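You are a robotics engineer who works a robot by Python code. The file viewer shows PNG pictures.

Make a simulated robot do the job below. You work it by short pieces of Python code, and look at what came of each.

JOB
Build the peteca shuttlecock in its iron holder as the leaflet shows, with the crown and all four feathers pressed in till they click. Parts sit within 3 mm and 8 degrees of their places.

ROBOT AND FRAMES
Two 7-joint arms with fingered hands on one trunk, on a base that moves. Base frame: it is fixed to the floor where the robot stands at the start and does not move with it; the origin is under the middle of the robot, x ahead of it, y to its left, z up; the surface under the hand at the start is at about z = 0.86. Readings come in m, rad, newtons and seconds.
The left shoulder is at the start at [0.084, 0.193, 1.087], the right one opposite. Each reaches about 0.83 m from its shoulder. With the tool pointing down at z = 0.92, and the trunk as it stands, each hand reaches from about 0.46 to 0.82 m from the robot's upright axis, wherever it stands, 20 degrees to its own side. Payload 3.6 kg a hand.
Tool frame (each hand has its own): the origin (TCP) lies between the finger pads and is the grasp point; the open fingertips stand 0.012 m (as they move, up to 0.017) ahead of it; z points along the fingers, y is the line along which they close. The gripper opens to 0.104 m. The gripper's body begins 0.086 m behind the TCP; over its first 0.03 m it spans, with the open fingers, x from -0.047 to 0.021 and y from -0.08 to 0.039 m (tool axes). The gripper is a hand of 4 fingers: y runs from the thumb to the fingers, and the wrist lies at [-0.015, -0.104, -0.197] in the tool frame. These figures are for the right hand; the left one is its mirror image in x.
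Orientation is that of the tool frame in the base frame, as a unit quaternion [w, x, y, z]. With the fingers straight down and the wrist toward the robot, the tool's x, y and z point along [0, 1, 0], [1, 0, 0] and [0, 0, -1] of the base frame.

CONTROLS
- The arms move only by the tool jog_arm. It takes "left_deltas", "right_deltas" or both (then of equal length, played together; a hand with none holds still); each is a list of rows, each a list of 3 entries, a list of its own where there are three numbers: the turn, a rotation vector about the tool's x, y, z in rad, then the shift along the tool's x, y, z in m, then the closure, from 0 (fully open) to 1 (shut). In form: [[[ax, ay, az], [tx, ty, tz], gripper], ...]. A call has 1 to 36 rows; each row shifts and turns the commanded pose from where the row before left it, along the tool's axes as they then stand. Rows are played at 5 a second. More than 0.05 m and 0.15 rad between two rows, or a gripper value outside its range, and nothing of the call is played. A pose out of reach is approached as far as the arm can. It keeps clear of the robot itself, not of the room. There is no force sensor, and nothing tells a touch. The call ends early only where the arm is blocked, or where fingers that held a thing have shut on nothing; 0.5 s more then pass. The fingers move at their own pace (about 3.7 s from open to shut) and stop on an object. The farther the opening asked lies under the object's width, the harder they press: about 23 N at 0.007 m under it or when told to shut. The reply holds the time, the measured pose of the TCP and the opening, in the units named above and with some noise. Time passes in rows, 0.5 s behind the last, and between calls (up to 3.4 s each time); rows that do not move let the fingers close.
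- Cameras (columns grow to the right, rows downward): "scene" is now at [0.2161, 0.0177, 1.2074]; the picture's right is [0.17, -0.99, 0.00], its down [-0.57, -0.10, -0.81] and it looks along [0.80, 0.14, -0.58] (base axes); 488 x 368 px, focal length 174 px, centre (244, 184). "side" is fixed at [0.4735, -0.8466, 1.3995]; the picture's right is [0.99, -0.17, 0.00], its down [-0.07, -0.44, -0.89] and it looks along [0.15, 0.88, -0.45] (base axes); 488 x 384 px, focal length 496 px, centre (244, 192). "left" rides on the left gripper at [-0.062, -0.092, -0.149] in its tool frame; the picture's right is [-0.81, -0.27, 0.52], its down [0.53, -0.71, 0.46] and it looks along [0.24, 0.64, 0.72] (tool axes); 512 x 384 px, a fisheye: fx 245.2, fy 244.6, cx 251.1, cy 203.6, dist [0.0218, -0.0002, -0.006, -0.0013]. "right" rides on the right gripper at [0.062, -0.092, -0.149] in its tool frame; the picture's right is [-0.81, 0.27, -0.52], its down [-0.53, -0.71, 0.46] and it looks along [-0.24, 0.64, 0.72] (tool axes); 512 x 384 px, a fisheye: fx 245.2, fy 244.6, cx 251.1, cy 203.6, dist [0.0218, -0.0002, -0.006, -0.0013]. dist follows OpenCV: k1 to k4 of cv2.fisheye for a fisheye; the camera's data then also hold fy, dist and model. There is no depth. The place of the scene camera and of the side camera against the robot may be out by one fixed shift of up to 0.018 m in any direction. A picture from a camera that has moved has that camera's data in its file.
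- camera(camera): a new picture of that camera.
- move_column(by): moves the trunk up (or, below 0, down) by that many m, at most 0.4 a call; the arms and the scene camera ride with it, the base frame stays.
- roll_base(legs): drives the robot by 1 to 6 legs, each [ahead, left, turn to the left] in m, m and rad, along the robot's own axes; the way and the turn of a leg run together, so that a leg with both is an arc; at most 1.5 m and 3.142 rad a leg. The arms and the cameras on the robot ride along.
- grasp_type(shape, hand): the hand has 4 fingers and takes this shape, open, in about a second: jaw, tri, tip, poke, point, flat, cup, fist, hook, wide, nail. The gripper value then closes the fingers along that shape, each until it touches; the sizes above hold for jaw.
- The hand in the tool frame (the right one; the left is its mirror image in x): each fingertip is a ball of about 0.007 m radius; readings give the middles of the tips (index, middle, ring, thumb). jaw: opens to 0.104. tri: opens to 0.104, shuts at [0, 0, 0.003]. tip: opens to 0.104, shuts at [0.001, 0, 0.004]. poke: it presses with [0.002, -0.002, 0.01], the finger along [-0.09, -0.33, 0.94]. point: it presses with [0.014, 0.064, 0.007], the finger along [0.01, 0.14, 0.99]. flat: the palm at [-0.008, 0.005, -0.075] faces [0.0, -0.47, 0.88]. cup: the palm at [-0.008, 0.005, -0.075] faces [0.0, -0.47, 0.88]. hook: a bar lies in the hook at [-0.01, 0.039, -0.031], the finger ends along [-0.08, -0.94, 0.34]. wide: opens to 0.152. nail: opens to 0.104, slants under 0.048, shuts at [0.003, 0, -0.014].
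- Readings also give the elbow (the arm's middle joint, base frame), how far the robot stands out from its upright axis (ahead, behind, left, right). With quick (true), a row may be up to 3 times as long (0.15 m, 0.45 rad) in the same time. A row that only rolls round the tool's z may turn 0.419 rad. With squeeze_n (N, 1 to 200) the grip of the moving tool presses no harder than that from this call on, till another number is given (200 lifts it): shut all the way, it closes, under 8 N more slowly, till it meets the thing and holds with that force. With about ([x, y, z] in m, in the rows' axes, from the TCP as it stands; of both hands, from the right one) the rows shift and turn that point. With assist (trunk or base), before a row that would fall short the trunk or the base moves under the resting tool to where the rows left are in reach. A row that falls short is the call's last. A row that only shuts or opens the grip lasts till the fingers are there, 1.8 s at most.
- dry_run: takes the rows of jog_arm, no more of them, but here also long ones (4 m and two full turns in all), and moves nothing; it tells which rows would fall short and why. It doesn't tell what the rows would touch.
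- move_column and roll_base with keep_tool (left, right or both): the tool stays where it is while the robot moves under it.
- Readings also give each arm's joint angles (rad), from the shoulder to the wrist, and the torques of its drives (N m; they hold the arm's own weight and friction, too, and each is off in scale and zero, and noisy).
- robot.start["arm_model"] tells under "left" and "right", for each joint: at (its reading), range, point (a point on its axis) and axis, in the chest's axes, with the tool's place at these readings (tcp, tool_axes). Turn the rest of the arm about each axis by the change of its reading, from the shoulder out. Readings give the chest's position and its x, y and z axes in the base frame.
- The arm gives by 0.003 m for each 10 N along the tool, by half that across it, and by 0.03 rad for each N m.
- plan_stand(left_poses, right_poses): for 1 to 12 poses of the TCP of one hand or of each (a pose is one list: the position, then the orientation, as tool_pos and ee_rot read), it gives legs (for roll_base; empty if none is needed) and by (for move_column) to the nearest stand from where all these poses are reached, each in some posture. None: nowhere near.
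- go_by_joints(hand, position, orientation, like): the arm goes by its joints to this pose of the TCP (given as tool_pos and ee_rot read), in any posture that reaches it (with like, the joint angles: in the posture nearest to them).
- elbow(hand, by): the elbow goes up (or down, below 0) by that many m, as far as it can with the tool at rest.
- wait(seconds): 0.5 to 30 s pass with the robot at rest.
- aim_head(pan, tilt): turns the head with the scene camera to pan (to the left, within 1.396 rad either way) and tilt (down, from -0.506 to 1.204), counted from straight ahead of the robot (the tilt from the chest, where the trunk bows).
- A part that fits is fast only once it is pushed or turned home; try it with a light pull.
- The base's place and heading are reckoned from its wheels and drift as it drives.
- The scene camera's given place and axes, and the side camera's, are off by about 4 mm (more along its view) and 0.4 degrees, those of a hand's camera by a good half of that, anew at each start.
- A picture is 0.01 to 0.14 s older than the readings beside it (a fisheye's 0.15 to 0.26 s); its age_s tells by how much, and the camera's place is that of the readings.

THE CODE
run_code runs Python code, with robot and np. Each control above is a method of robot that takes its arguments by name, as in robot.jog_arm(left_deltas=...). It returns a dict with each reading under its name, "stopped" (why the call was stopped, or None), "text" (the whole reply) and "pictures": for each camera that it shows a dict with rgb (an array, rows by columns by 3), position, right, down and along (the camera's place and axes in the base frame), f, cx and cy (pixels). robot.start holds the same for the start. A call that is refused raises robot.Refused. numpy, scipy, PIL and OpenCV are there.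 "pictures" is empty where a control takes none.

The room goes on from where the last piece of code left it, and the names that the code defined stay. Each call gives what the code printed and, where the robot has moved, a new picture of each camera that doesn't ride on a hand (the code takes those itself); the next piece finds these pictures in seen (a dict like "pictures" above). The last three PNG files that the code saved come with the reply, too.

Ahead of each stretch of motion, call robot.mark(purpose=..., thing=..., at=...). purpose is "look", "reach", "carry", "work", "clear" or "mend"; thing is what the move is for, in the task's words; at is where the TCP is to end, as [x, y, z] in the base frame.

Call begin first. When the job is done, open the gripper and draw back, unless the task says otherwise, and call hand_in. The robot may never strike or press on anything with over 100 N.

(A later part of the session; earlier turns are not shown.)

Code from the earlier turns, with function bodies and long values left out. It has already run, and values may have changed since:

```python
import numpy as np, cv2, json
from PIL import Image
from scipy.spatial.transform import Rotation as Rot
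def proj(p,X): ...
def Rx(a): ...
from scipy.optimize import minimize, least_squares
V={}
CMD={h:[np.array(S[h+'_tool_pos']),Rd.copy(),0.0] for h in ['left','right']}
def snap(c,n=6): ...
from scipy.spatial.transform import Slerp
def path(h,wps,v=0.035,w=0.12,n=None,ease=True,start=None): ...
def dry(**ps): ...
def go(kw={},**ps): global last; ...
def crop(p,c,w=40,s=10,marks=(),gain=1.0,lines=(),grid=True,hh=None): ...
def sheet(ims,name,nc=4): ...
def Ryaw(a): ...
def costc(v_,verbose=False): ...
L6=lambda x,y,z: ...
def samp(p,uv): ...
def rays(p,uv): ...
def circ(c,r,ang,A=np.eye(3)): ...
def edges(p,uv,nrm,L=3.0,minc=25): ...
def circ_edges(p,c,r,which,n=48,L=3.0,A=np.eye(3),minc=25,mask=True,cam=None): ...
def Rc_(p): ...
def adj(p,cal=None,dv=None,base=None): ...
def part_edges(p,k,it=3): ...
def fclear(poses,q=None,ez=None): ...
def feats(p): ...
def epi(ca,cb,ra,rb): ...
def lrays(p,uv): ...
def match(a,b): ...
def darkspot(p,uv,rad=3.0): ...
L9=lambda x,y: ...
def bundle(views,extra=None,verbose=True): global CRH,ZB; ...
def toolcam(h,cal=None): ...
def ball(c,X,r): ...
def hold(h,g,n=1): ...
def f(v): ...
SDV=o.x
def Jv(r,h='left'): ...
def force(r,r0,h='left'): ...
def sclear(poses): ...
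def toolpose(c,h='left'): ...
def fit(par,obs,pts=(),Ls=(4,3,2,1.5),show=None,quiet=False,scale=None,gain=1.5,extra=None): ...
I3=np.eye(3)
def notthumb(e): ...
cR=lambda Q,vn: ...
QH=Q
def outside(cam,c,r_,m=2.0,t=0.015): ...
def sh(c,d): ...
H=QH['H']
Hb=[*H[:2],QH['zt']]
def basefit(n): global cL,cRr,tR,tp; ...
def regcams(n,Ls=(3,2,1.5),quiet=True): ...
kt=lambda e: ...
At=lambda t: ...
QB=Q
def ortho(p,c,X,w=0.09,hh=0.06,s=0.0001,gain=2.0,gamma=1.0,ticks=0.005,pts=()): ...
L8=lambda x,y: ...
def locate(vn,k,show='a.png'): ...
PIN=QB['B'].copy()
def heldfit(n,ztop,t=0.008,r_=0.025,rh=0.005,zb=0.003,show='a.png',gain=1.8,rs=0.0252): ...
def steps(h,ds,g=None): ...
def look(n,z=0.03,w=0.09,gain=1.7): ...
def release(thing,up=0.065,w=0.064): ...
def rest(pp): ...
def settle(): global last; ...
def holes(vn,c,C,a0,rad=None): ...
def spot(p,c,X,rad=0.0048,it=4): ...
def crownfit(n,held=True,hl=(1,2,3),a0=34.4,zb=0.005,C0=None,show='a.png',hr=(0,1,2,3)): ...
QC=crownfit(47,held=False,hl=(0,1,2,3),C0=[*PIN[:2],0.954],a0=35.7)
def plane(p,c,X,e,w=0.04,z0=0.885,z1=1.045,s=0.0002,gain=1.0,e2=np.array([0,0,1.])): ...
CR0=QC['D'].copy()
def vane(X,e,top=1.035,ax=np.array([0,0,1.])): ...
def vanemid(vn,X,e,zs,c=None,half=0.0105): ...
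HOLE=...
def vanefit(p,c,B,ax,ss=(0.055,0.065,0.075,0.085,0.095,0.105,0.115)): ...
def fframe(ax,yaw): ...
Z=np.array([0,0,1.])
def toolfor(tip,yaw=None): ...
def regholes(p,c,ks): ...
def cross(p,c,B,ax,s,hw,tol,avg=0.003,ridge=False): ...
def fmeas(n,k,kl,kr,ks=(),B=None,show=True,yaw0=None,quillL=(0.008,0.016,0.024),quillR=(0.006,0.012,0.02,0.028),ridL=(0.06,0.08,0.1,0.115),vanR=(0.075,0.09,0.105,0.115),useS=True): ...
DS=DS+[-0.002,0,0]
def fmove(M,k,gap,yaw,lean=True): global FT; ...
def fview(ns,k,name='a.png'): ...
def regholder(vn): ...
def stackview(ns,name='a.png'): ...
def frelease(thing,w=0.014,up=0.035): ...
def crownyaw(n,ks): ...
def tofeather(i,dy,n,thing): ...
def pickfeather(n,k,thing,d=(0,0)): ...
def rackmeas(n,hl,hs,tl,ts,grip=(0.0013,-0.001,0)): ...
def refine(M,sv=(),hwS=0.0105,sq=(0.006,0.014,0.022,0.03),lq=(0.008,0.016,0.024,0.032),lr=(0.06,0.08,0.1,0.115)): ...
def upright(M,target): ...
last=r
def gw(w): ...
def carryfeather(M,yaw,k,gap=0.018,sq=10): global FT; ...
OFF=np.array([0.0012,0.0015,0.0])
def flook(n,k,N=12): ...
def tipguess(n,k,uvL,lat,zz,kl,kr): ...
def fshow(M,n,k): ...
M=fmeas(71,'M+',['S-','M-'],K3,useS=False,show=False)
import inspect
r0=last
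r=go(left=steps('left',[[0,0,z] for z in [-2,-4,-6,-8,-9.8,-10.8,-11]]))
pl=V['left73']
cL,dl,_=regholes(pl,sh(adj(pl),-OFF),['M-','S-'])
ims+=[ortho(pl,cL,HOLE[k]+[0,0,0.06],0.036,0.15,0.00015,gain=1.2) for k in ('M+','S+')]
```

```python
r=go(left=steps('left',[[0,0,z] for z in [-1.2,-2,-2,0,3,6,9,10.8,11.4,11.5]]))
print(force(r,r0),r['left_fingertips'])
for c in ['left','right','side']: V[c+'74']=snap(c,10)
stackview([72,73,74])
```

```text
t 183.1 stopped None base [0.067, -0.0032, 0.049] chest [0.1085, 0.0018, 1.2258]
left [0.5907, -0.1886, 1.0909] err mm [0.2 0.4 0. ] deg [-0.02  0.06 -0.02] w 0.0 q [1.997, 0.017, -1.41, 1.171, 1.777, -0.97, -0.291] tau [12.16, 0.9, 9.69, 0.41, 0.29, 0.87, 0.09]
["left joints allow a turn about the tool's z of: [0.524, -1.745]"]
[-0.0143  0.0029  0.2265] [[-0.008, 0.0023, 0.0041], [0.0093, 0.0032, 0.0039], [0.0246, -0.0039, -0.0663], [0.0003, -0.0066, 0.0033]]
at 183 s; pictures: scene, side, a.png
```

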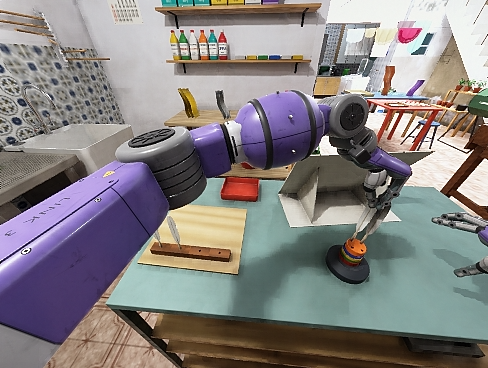

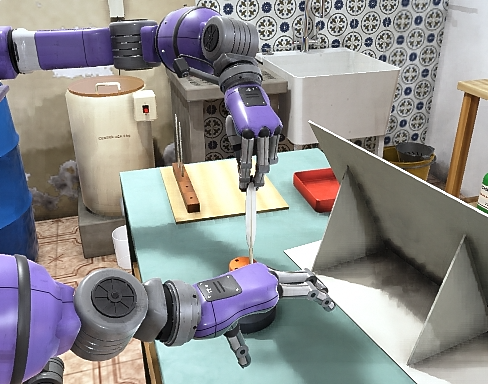

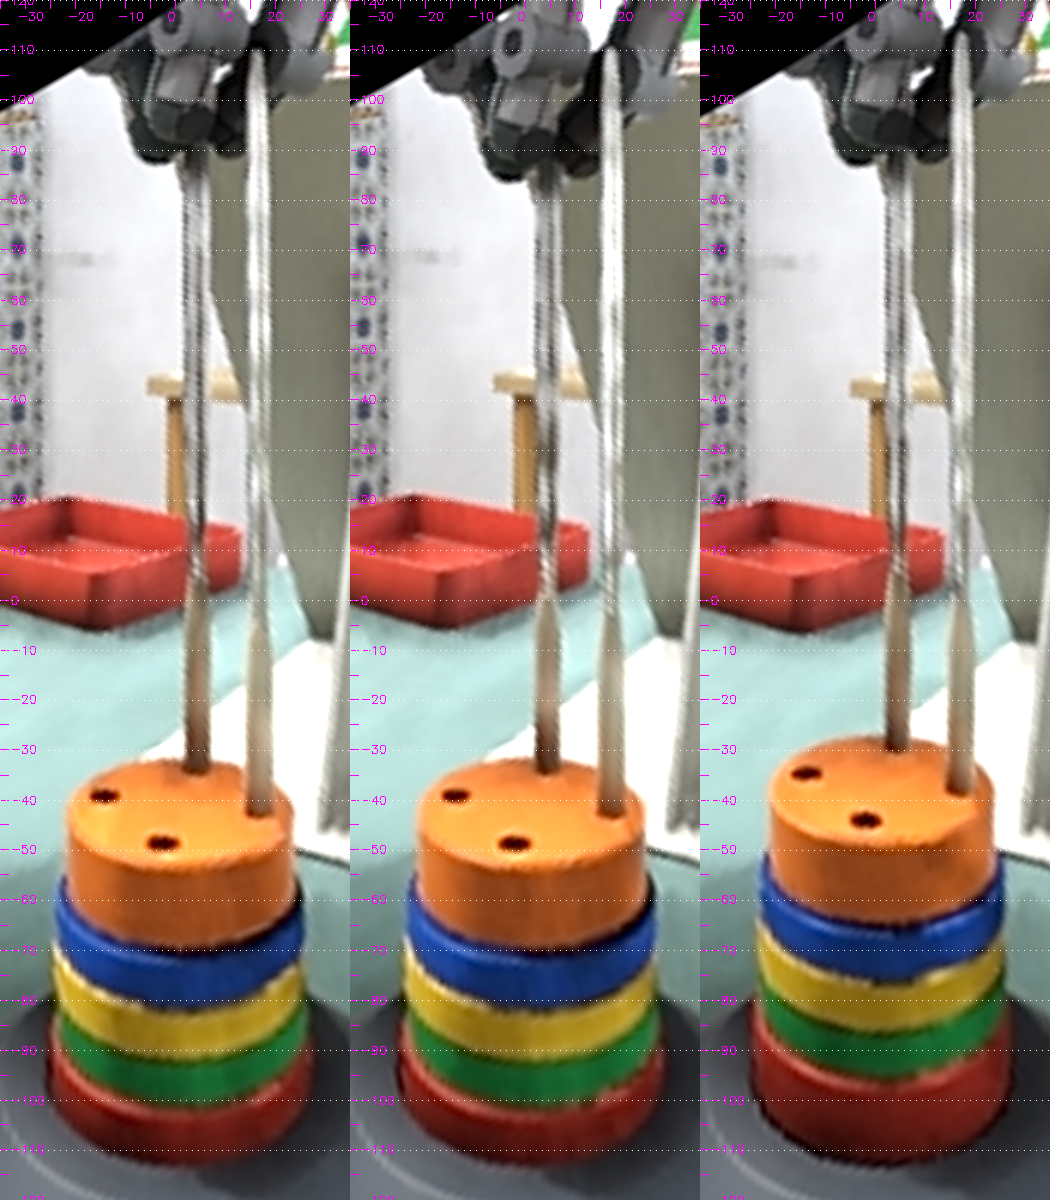

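```python
r=go(left=steps('left',[[0,0,z] for z in [-2,-4.2,-5.5,-5.8]]));print(force(r,r0))
p1,R,_=CMD['left'];ey=R[:,1].copy();ey[2]=0;ey/=np.linalg.norm(ey)
robot.mark(purpose='clear',thing='second feather',at=[float(x) for x in p1-ey*0.0025+[0,0,0.038]])
r=go(left=steps('left',[-ey*s for s in (0.3,1.2,2.2,2.5)],g=gw(0.009)));print(r['left_fingertips'])
fview([74,75],'M+')
```

```text
t 184.4 stopped None base [0.067, -0.0032, 0.049] chest [0.1084, 0.0019, 1.2258]
left [0.5915, -0.1888, 1.0859] err mm [1.  0.2 0.8] deg [-0.12 -0.06 -0.01] w 0.0 q [1.986, 0.016, -1.412, 1.168, 1.772, -0.963, -0.297] tau [11.26, 0.75, 8.36, 0.64, 0.06, 0.52, 0.07]
["left joints allow a turn about the tool's z of: [0.524, -1.745]"]
[-0.0429 -0.0066  3.0829]
t 186.6 stopped None base [0.067, -0.0032, 0.049] chest [0.1085, 0.0018, 1.2255]
left [0.5905, -0.1866, 1.0863] err mm [ 0.5 -0.   1.2] deg [-0.01 -0.05 -0.01] w 0.0098 q [2.002, 0.028, -1.438, 1.182, 1.796, -0.948, -0.297] tau [11.53, 0.26, 9.54, 0.02, 0.21, 0.76, 0.06]
["left joints allow a turn about the tool's z of: [0.698, -1.745]"]
[[-0.0082, 0.012, 0.0042], [0.0089, 0.012, 0.0033], [0.0253, -0.0065, -0.0558], [0.0003, -0.012, 0.0034]]
at 187 s; pictures: scene, side, a.png
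```

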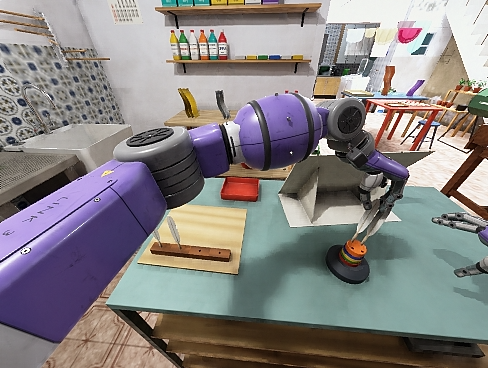

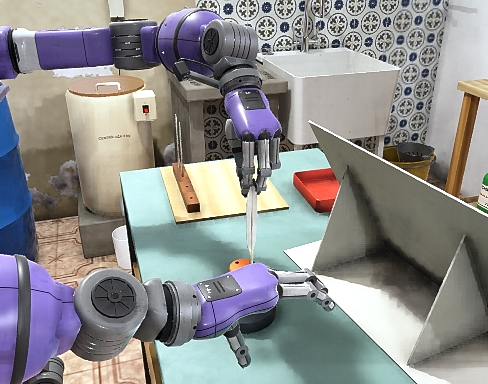

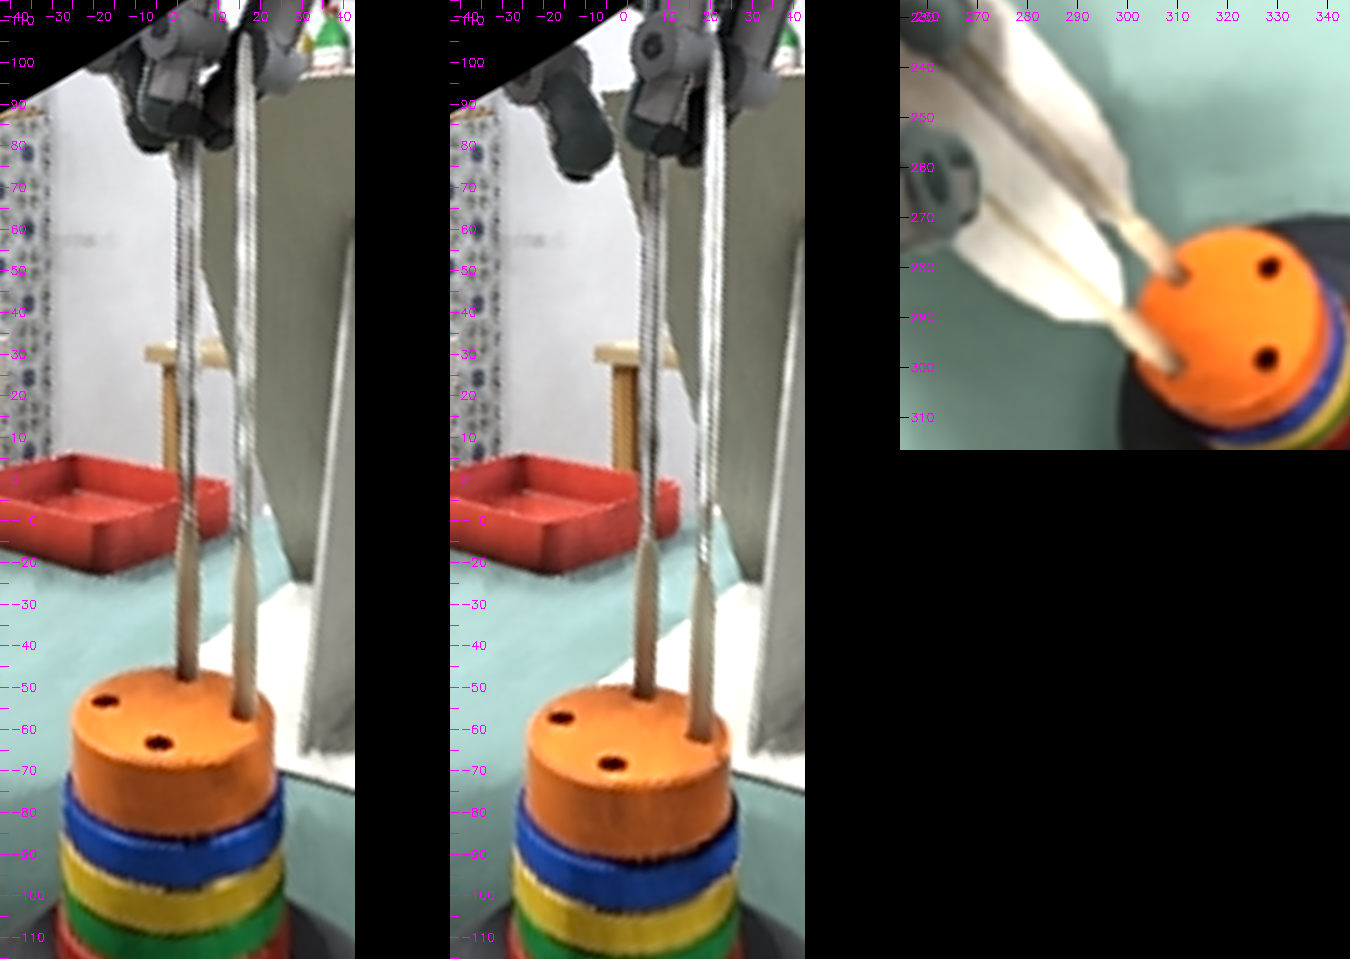

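```python
r=go(left=steps('left',[-ey*s+[0,0,z] for s,z in [(1.2,1),(2,5),(2.2,12),(2.2,22),(2.2,33),(2.2,38.5),(2.2,39.8),(2.2,40)]]))
fview([75,76],'M+');crownyaw(76,['M-','S-'])
```

```text
t 188.3 stopped None base [0.067, -0.0032, 0.049] chest [0.1086, 0.0018, 1.2255]
left [0.5901, -0.1847, 1.1253] err mm [ 0.6 -0.3  0.2] deg [-0.01 -0.05 -0.01] w 0.0085 q [2.058, 0.019, -1.388, 1.157, 1.82, -1.016, -0.286] tau [12.46, 0.64, 9.78, -0.2, 0.34, 0.86, 0.05]
["left joints allow a turn about the tool's z of: [0.524, -1.745]"]
turn -5.277544906489656
turn -11.667880422751947
at 188 s; pictures: scene, side, a.png
```

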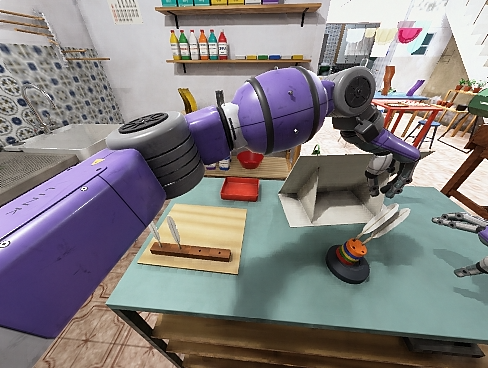

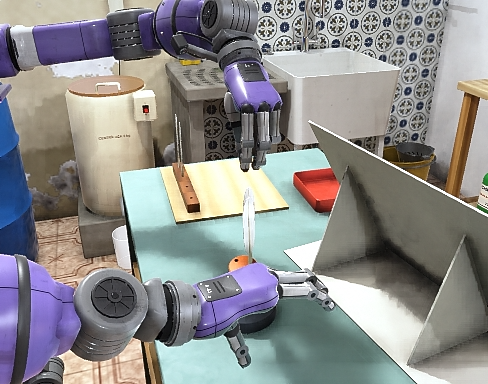

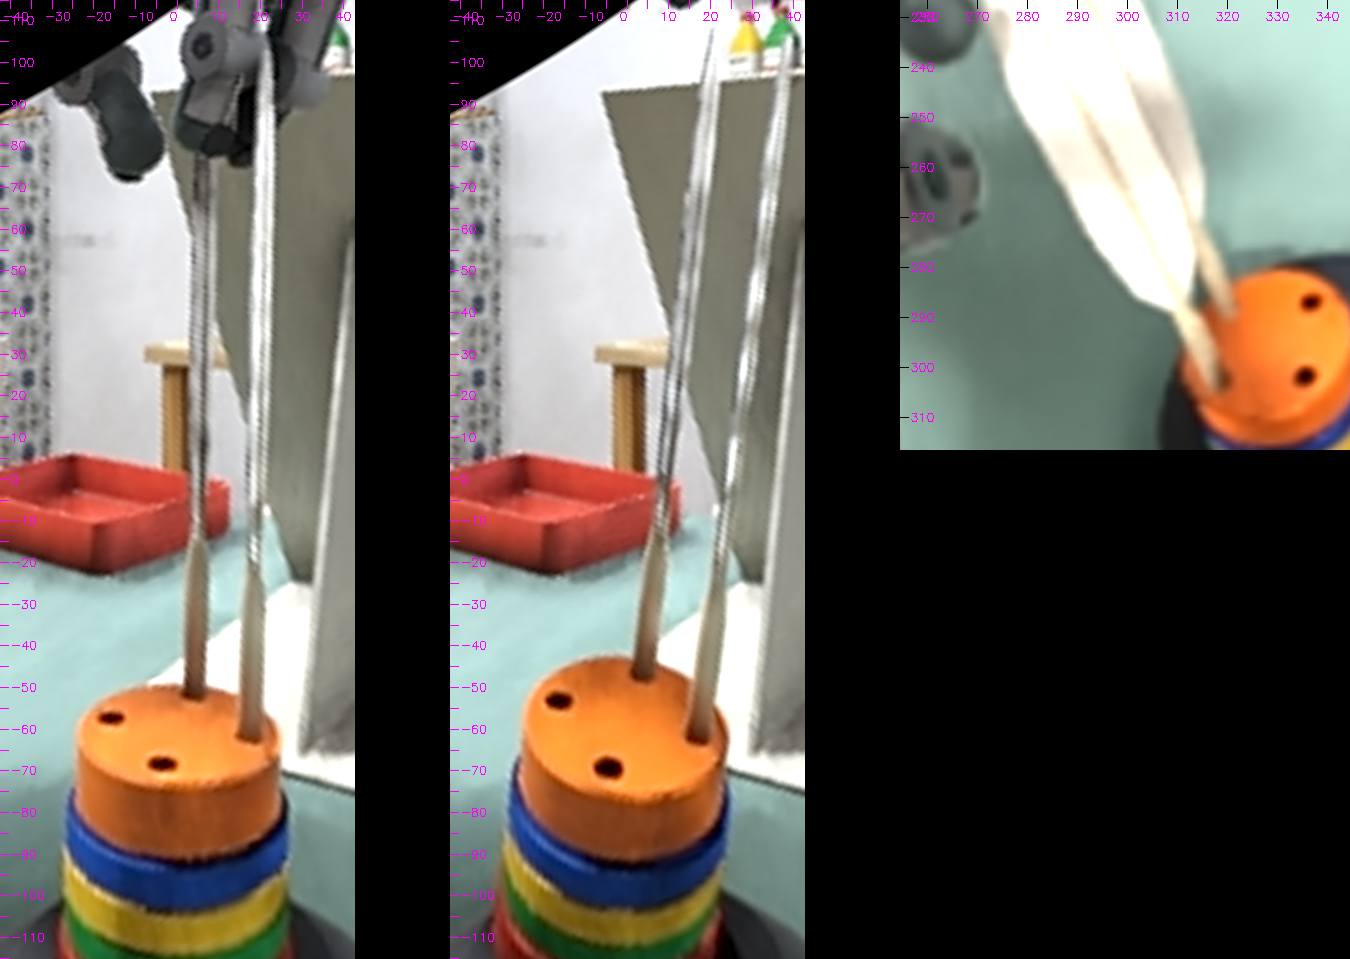

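```python
for c in ['left','right','side','scene']: V[c+'77']=snap(c,12)
cr=adj(V['right77'])
sheet([crop(V['right77'],proj(cr,PIN+[0,0,0.02]),150,5,gain=1.7),crop(V['right75'],proj(cr,PIN+[0,0,0.02]),150,5,gain=1.7)],'a.png')
sheet([crop(V['scene77'],(368,243),100,7,gain=1.4),crop(V['left77'],(310,270),140,5,gain=1.4)],'b.png')
Image.fromarray(V['right77']['rgb'].astype(np.uint8)).resize((1024,768)).save('c.png')
print(PIN)
```

```text
[ 0.5789 -0.1947  0.9106]
at 188 s; pictures: a.png, b.png, c.png
```

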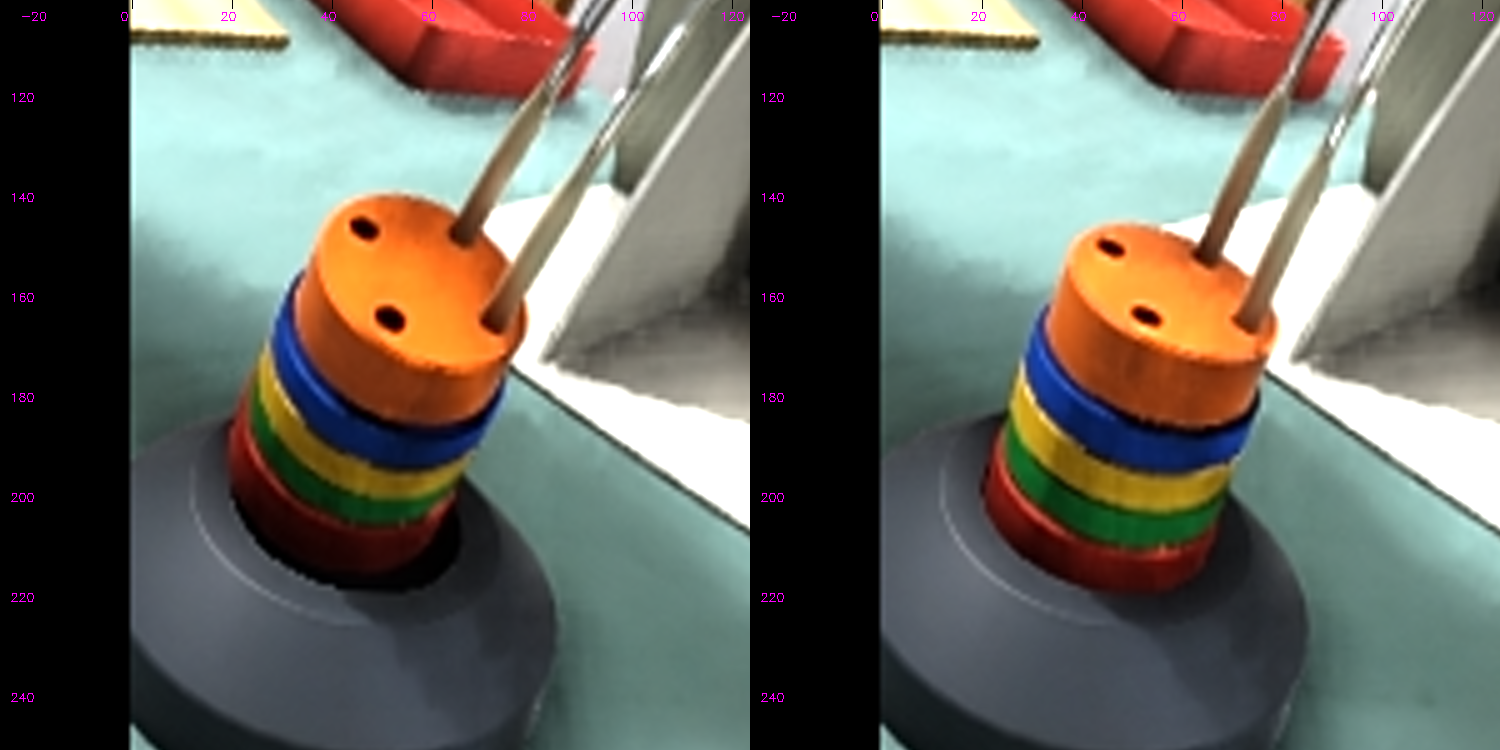

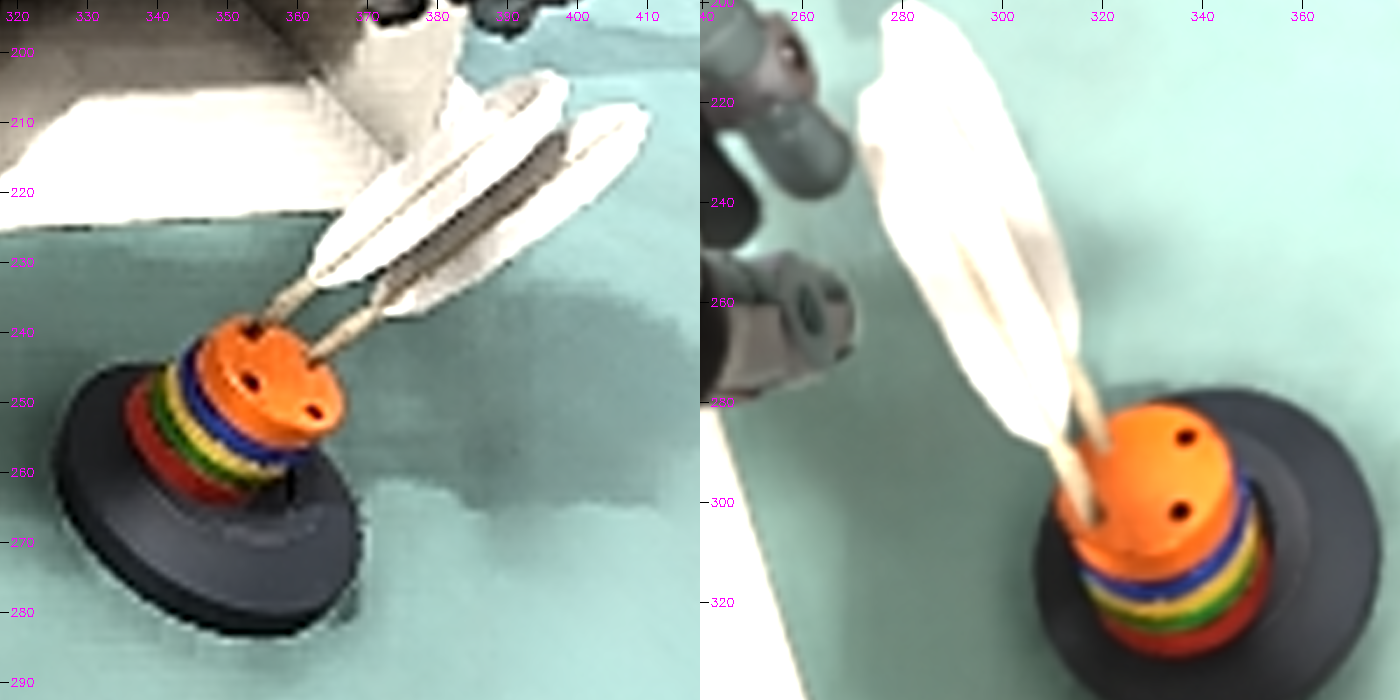

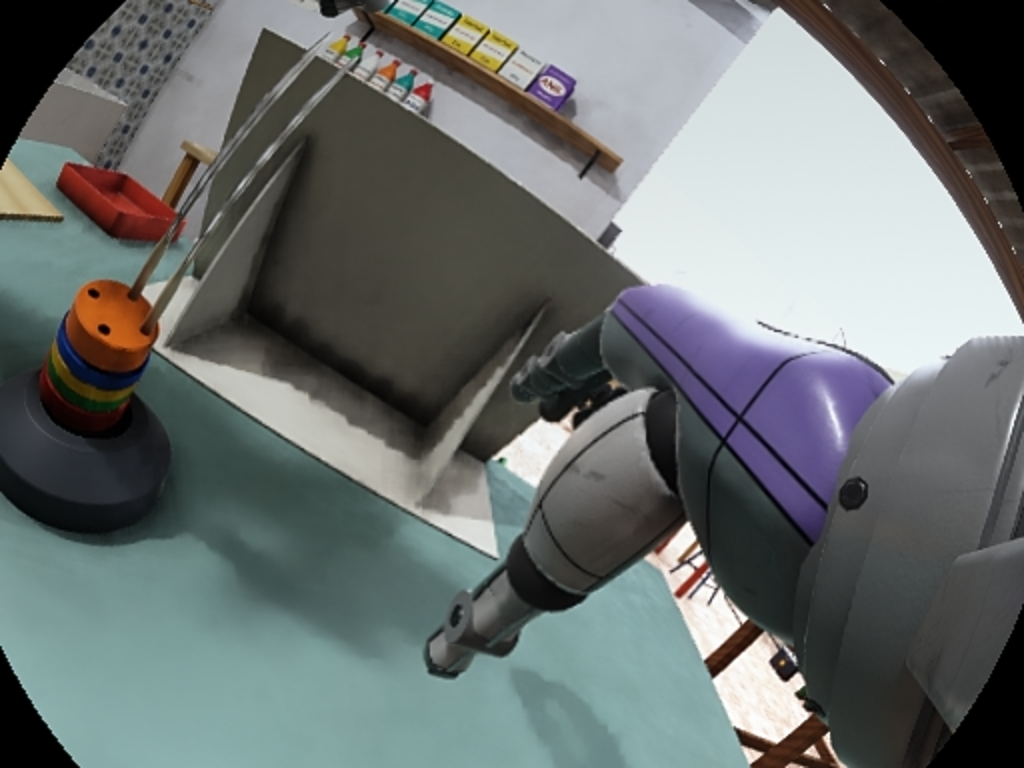

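```python
print({k:v for k,v in QH.items()},H,Hb,PIN,CR0,OFF,QC)
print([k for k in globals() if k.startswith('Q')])
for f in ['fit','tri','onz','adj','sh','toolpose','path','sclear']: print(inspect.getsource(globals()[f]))
cs=sh(adj(V['side77'],dv=SDV),DS)
sheet([crop(V['side77'],(246,230),50,9,hh=100),crop(V['right77'],(165,30),60,10,gain=1.2)],'a.png')
```

```text
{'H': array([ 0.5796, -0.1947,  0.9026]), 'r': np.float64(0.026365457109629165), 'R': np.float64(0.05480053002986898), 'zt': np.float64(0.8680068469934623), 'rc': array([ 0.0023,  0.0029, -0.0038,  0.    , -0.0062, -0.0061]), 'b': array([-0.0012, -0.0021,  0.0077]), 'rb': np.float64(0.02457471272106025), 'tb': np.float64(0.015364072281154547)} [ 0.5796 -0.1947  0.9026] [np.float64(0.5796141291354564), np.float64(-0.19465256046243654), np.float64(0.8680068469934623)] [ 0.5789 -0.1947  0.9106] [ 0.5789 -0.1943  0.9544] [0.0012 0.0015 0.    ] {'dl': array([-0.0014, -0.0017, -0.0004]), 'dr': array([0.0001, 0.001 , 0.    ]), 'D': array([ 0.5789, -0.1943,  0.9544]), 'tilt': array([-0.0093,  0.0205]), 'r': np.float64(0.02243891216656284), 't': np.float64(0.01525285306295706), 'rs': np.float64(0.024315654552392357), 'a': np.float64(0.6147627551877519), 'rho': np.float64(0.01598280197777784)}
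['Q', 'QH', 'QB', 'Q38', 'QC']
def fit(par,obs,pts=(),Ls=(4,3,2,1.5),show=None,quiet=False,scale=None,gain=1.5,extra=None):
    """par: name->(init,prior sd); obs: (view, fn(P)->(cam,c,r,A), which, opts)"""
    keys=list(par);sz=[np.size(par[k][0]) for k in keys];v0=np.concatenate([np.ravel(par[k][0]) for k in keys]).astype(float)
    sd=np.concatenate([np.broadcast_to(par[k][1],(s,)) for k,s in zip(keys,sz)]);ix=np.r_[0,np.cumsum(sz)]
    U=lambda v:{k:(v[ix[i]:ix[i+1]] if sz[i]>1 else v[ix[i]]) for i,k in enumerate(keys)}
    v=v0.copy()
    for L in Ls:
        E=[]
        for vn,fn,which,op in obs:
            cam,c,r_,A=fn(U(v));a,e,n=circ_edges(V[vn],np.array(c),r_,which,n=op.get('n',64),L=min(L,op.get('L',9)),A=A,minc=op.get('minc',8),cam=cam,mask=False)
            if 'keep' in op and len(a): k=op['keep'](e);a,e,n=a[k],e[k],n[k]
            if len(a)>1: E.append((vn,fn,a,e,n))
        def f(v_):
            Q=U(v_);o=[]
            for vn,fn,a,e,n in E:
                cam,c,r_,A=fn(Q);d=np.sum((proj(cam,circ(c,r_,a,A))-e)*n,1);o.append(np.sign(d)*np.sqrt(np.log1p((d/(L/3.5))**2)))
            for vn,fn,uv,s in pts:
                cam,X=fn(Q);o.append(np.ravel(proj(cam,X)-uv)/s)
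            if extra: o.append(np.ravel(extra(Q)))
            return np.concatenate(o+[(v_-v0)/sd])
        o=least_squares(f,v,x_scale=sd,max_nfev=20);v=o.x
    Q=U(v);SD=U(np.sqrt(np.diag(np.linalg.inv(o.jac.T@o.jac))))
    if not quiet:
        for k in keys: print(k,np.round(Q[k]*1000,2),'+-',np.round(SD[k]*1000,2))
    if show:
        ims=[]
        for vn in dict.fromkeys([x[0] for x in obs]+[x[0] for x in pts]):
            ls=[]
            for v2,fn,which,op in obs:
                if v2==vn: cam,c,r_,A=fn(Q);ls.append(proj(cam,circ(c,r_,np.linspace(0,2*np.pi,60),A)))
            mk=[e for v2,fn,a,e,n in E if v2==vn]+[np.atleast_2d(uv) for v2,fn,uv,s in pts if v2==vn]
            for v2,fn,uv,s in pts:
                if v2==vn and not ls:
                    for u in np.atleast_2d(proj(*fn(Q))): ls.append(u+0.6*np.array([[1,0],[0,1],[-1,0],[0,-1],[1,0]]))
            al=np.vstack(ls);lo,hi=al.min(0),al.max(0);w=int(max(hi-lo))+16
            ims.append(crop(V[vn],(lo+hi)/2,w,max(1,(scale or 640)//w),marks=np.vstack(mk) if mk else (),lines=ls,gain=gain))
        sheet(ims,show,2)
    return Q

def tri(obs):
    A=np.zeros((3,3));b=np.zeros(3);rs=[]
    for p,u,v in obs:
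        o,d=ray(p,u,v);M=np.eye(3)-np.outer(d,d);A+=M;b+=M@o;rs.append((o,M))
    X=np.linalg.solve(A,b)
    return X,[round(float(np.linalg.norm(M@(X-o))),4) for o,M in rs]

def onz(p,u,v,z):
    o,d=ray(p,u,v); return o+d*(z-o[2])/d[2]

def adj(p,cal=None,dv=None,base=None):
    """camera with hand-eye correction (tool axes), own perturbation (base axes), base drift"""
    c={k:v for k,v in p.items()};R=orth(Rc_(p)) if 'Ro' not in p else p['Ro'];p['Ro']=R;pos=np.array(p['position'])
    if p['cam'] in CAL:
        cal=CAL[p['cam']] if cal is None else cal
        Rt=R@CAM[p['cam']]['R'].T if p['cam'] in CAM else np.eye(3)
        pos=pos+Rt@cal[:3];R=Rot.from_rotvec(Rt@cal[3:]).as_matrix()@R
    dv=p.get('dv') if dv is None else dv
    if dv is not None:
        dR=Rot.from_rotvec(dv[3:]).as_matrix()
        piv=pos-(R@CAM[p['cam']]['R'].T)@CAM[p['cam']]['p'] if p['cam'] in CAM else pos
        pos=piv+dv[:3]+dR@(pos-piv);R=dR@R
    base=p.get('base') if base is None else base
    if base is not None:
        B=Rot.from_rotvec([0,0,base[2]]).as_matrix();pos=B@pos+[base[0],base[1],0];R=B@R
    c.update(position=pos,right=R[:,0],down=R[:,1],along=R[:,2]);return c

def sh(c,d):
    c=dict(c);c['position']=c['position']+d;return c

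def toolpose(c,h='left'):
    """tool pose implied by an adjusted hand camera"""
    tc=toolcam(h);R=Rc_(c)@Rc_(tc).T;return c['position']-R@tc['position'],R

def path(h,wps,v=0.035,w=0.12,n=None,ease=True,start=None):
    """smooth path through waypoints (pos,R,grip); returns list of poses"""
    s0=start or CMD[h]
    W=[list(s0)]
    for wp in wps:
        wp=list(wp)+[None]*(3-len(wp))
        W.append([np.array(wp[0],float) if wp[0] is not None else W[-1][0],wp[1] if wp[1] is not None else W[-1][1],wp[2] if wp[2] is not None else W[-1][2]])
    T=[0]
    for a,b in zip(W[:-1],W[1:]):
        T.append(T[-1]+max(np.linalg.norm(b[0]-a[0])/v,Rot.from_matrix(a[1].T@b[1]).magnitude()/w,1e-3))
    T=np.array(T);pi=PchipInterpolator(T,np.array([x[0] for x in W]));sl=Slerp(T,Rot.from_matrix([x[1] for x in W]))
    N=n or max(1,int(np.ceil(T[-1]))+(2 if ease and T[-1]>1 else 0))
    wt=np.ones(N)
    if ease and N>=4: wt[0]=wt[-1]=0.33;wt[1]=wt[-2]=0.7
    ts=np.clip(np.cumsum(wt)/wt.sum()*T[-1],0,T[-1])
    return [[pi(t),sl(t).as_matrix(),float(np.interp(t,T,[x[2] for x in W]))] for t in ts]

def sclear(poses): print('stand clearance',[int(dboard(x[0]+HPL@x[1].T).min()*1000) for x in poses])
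at 188 s; pictures: a.png
```

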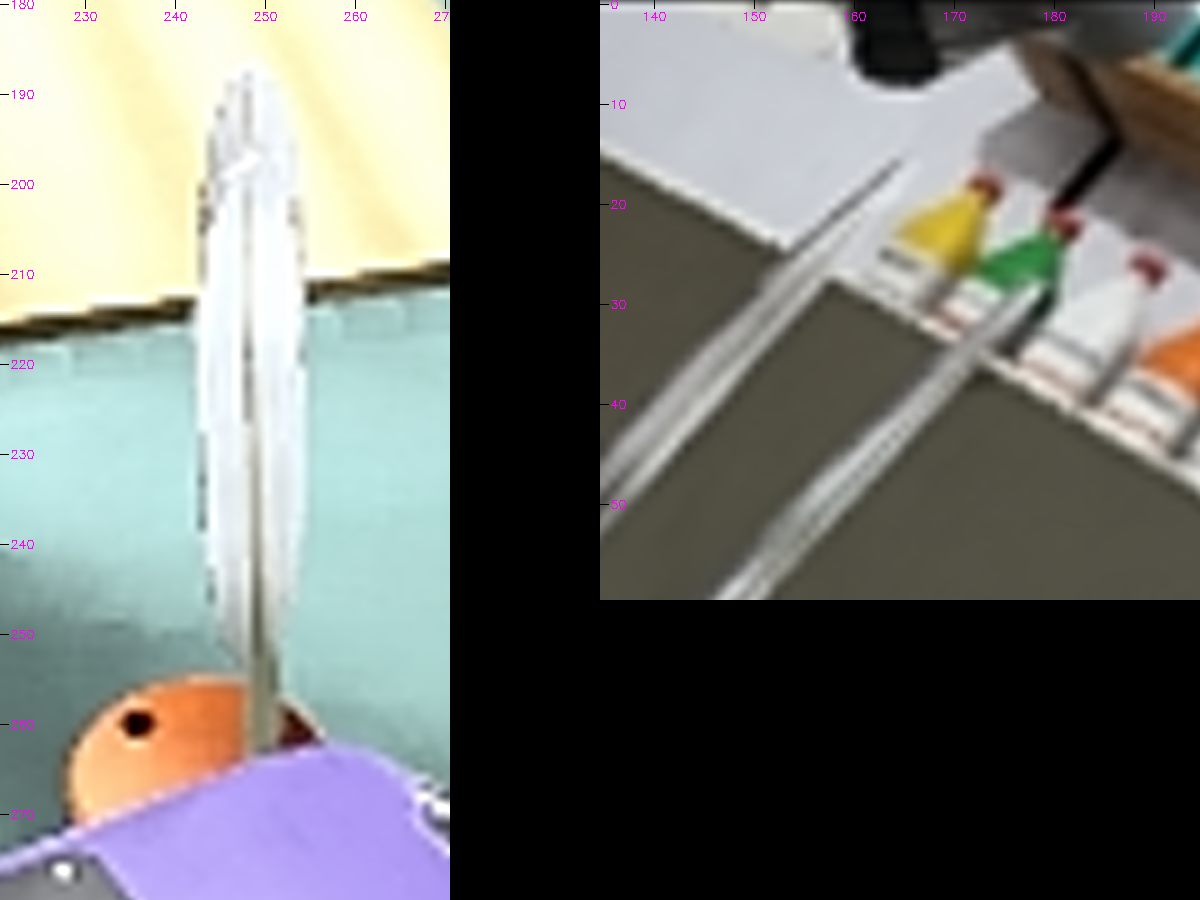

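```python
def regh(vn,d0,far=False):
    c=sh(adj(V[vn]),d0)
    Q=fit(dict(d=(np.zeros(3),[0.002,0.002,0.0007])),[(vn,lambda Q:(sh(c,Q['d']),Hb,QH['R'],I3),'near',{})],Ls=(3.5,2,1.5),quiet=True)
    print(vn,(Q['d']+d0)*1000);return sh(c,Q['d'])
cr=regholder('right77');cL=regh('left77',-OFF);cs=sh(adj(V['side77'],dv=SDV),DS);csc=regh('scene77',np.zeros(3))
_=regh('left72',-OFF);print(regholes(V['left72'],sh(adj(V['left72']),-OFF),['M-','S-'])[1]-OFF)
LOC={k:HOLE[k]-CR0 for k in HOLE};LOC['tM+']=LOC['M+']+[0,0,0.15];LOC['tS+']=LOC['S+']+[0,0,0.15]
obs=[(cr,'S-',(46.3,146.2),.3),(cr,'M-',(51.5,164.2),.3),(cr,'M+',(66,148.3),.7),(cr,'S+',(72,165),.7),(cr,'tM+',(164.5,15.5),1),(cr,'tS+',(179,28),1.5),
(cL,'M-',(336.7,287),.5),(cL,'S-',(335.7,301.8),.5),(cL,'M+',(318.7,303),1),(cL,'S+',(320.5,288.5),1),
(cs,'S-',(235.8,259.8),.5),(cs,'tM+',(248,187),.7),(cs,'tS+',(248,196.5),.7),(csc,'S-',(353.4,247.2),.7),(csc,'M-',(362.3,251.5),.7),(csc,'tM+',(398,203),1),(csc,'tS+',(409.5,207.5),1)]
def stackfit(obs):
    f=lambda v:np.concatenate([(proj(c,v[:3]+Rot.from_rotvec(v[3:]).apply(LOC[k]))-uv)/s for c,k,uv,s in obs])
    o=least_squares(f,np.r_[CR0,0,0,0],x_scale=[.001]*3+[.01]*3,loss='soft_l1');print(o.fun.reshape(-1,2).round(1).tolist())
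    return o.x[:3],Rot.from_rotvec(o.x[3:]).as_matrix()
C1,RS=stackfit(obs);ax=RS[:,2]
print((C1-CR0)*1000,np.degrees(Rot.from_matrix(RS).as_rotvec()),'tilt',np.degrees(np.arccos(ax[2])),'toward',np.degrees(np.arctan2(ax[1],ax[0])))
for k in ['tM+','tS+']: print(k,C1+RS@LOC[k])
hb=CR0[2]-PIN[2]+QH['tb'];print('stack height',hb,'base bottom centre',(C1-ax*hb-H)*1000,'seat z',(CR0[2]-hb-H[2])*1000,QB)
```

```text
left77 [-2.7553 -1.9562 -0.0038]
scene77 [5.2485 2.1147 0.3714]
left72 [-2.6166 -2.097   0.0318]
[-0.0039 -0.0012  0.0005]
[[-0.5, 0.4], [0.5, -0.6], [-0.1, 0.3], [0.5, 0.3], [0.7, 0.2], [-0.6, -0.8], [0.5, 0.3], [0.1, 1.2], [-0.2, 0.3], [-0.1, -0.0], [-0.7, 0.7], [0.1, -0.1], [-0.6, 1.2], [0.8, -1.0], [1.3, -1.0], [0.0, -1.7], [0.5, -1.4]]
[-0.583  -2.9734  3.9525] [12.1462 -3.6322 -1.648 ] tilt 12.677259839760273 toward -107.47629551206657
tM+ [ 0.5816 -0.2201  1.1074]
tS+ [ 0.5773 -0.2418  1.1024]
stack height 0.05910264222075967 base bottom centre [ 2.5637  9.7299 -1.9164] seat z -7.3097188640959265 {'dl': array([-0.0007, -0.0013, -0.0005]), 'dr': array([0.0003, 0.0005, 0.0002]), 'B': array([ 0.5789, -0.1947,  0.9106]), 'rb': np.float64(0.025659408098558982), 'tilt': array([-0.0045, -0.0192])}
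at 188 s; pictures: none, as the robot has not moved
```

```python
uo=np.array([np.cos(np.radians(74)),np.sin(np.radians(74)),0])
Rn=Ryaw(-16)@Rot.from_rotvec([0,np.radians(-20),0]).as_matrix();print(Rn)
IDX=np.array([-0.0082,0.019,0.004])
def nudge(r_,z=0.9128): return np.r_[H[:2],z]+uo*r_+OFF-Rn@IDX
p1,R1,_=CMD['left'];sl=Slerp([0,1],Rot.from_matrix([R1,Rn]))
pp=rest(path('left',[([0.588,-0.135,1.115],sl(0.25).as_matrix(),gw(0.024)),(nudge(0.075,1.0),sl(0.85).as_matrix()),(nudge(0.054,0.915),Rn)],v=0.032))
sclear(pp);print(len(pp),nudge(0.054),nudge(0.032));print(dry(left=pp+[[nudge(0.03),Rn,gw(0.024)]])['text']);print(last['left_elbow'])
```

```text
[[ 0.259   0.9613 -0.0943]
 [ 0.9033 -0.2756 -0.3288]
 [-0.342   0.     -0.9397]]
stand clearance [139, 129, 116, 104, 92, 83, 82, 90, 95, 106, 124, 139, 145, 146, 146]
15 [ 0.5799 -0.1273  0.9138] [ 0.5739 -0.1484  0.9138]
every row is in reach
left fingertips at the last pose, as now bent (base frame): [[0.582, -0.163, 0.913], [0.586, -0.147, 0.907], [0.579, -0.108, 0.958], [0.562, -0.149, 0.911]]
every row is in reach
left fingertips at the last pose, as now bent (base frame): [[0.582, -0.163, 0.913], [0.586, -0.147, 0.907], [0.579, -0.108, 0.958], [0.562, -0.149, 0.911]]
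[0.4298, 0.1885, 1.245]
at 188 s; pictures: scene, side
```

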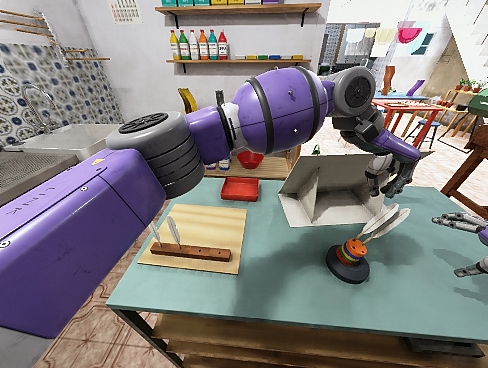

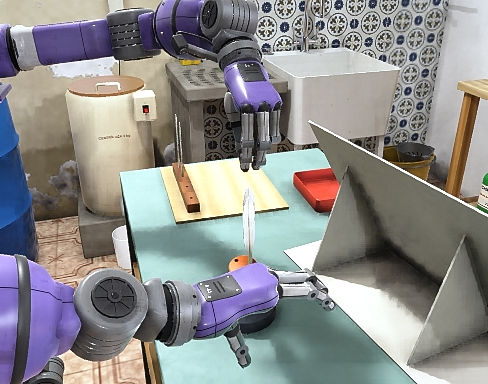

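```python
robot.mark(purpose='mend',thing='shuttlecock base in the iron holder',at=[float(x) for x in nudge(0.032)])
r=go(left=pp);print(r['left_fingertips'],r['left_elbow'])
for c in ['left','right','scene']: V[c+'78']=snap(c,10)
cL=regh('left78',-OFF);tp,tR=toolpose(cL);ft=tp+np.array(r['left_fingertips'])@tR.T;print((ft-H)*1000,(ft[0]-H)@uo,(ft[0]-H)@np.cross(Z,uo))
bb=C1-ax*hb
sheet([crop(V['left78'],proj(cL,H+uo*0.02),160,5,gain=1.5,marks=proj(cL,ft),lines=[proj(cL,circ(H,0.0264,np.linspace(0,6.3,60),I3)),proj(cL,circ(bb,0.0255,np.linspace(0,6.3,60),RS))]),crop(V['scene78'],(345,245),100,7,gain=1.4)],'a.png')
```

```text
t 191.4 stopped None base [0.067, -0.0032, 0.049] chest [0.1086, 0.0018, 1.2255]
left [0.581, -0.1296, 0.9152] err mm [ 1.1 -2.3 -0.8] deg [ 0.16 -0.08  0.23] w 0.0219 q [1.81, 0.218, -1.749, 1.613, 0.806, -0.857, 1.494] tau [10.97, -0.81, 11.11, 1.3, -0.7, 0.48, 0.09]
["left joints allow a turn about the tool's z of: [0.524, -1.745]"]
[[-0.0088, 0.0181, 0.0044], [0.0093, 0.0192, 0.0035], [0.0253, -0.0065, -0.0558], [-0.0003, -0.0195, 0.0026]] [0.4205, 0.2518, 1.1579]
left78 [-0.1722 -3.7299 -0.0153]
[[ 14.375   48.6441  10.7067]
 [ 20.1486  65.0116   5.3775]
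 [  5.1118 105.9288  55.7029]
 [-19.4559  67.1751   9.5564]] 0.05072197499024238 -0.0004100091284072349
at 191 s; pictures: scene, side, a.png
```

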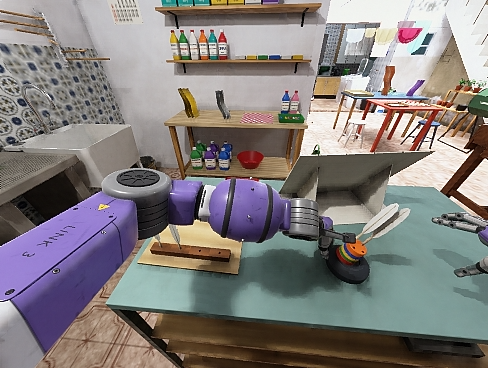

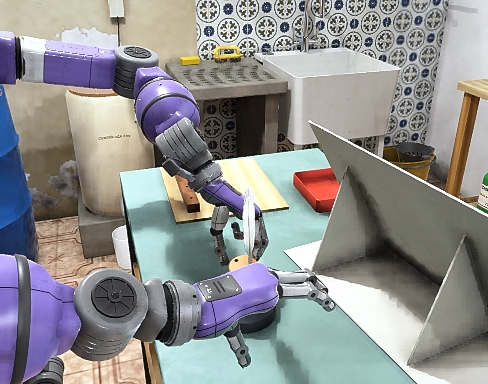

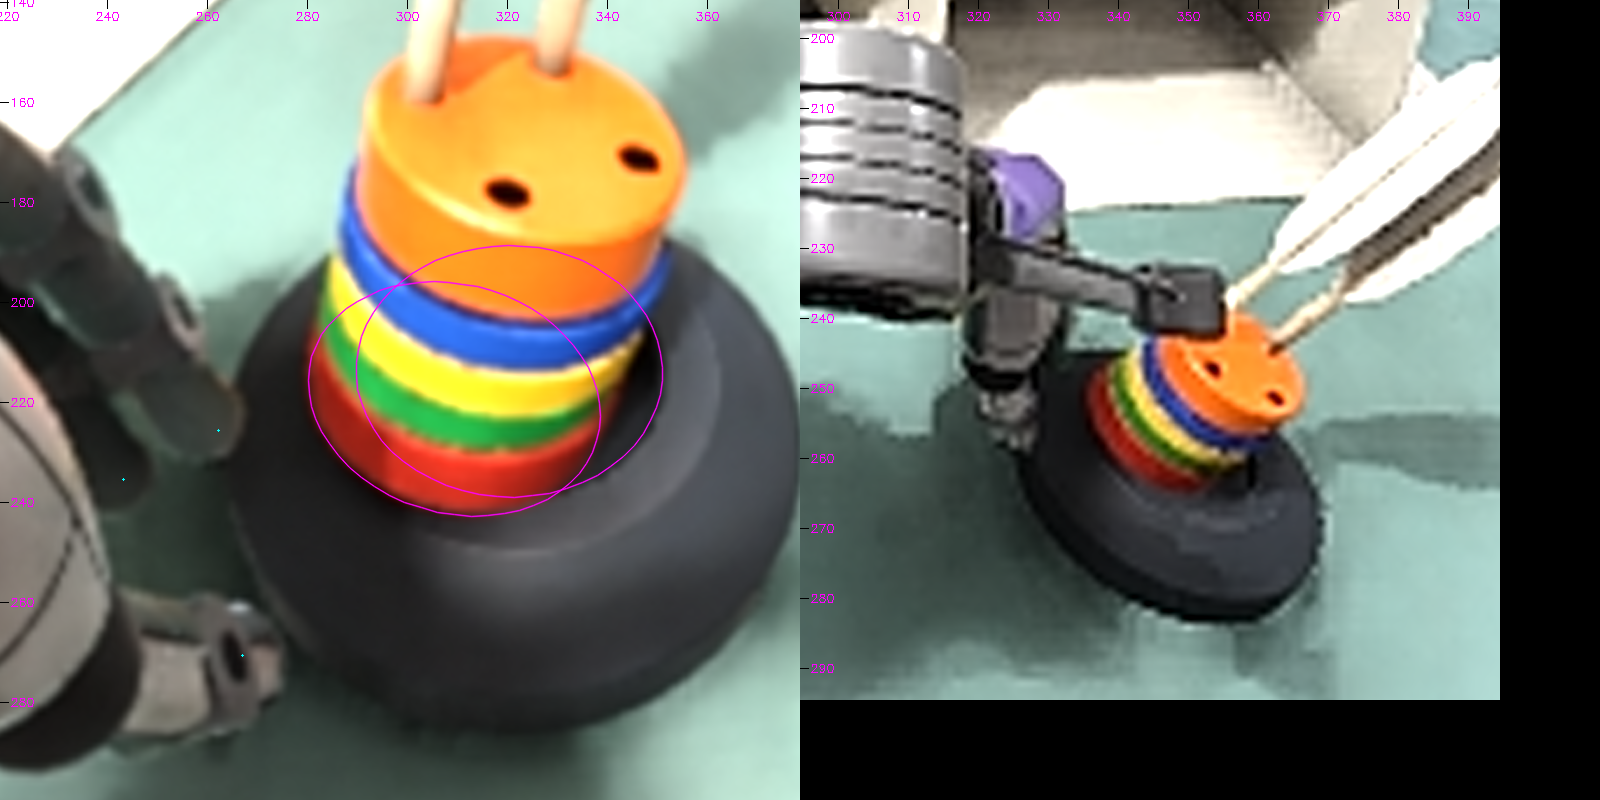

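```python
r0=last
r=go(left=steps('left',[-uo*s for s in [2,6,9.5,12,14,16,17.8,19.2,19.9,20]]));print(force(r,r0),r['left_fingertips'])
for c in ['left','right']: V[c+'79']=snap(c,10)
cL=regh('left79',np.array([0,-0.003,0]));tp,tR=toolpose(cL);ft=tp+np.array(r['left_fingertips'])@tR.T;print((ft[0]-H)@uo)
sheet([crop(V['left79'],proj(cL,H+uo*0.02),160,5,gain=1.5),crop(V['right79'],(60,175),130,6,gain=1.7)],'a.png')
```

```text
t 193.6 stopped None base [0.067, -0.0032, 0.049] chest [0.1086, 0.0018, 1.2255]
left [0.575, -0.1472, 0.9151] err mm [ 0.6 -0.7 -0.9] deg [ 0.08 -0.16  0.18] w 0.0219 q [1.798, 0.168, -1.738, 1.588, 0.794, -0.881, 1.511] tau [10.95, -0.47, 10.74, 0.96, -0.54, 0.6, 0.09]
["left joints allow a turn about the tool's z of: [0.524, -1.571]"]
[-0.0972  0.5586  0.8188] [[-0.0088, 0.0181, 0.0044], [0.0093, 0.0192, 0.0035], [0.0253, -0.0065, -0.0558], [-0.0003, -0.0195, 0.0026]]
left79 [-1.2643 -3.8995 -0.1242]
0.030996946578724538
at 194 s; pictures: scene, side, a.png
```

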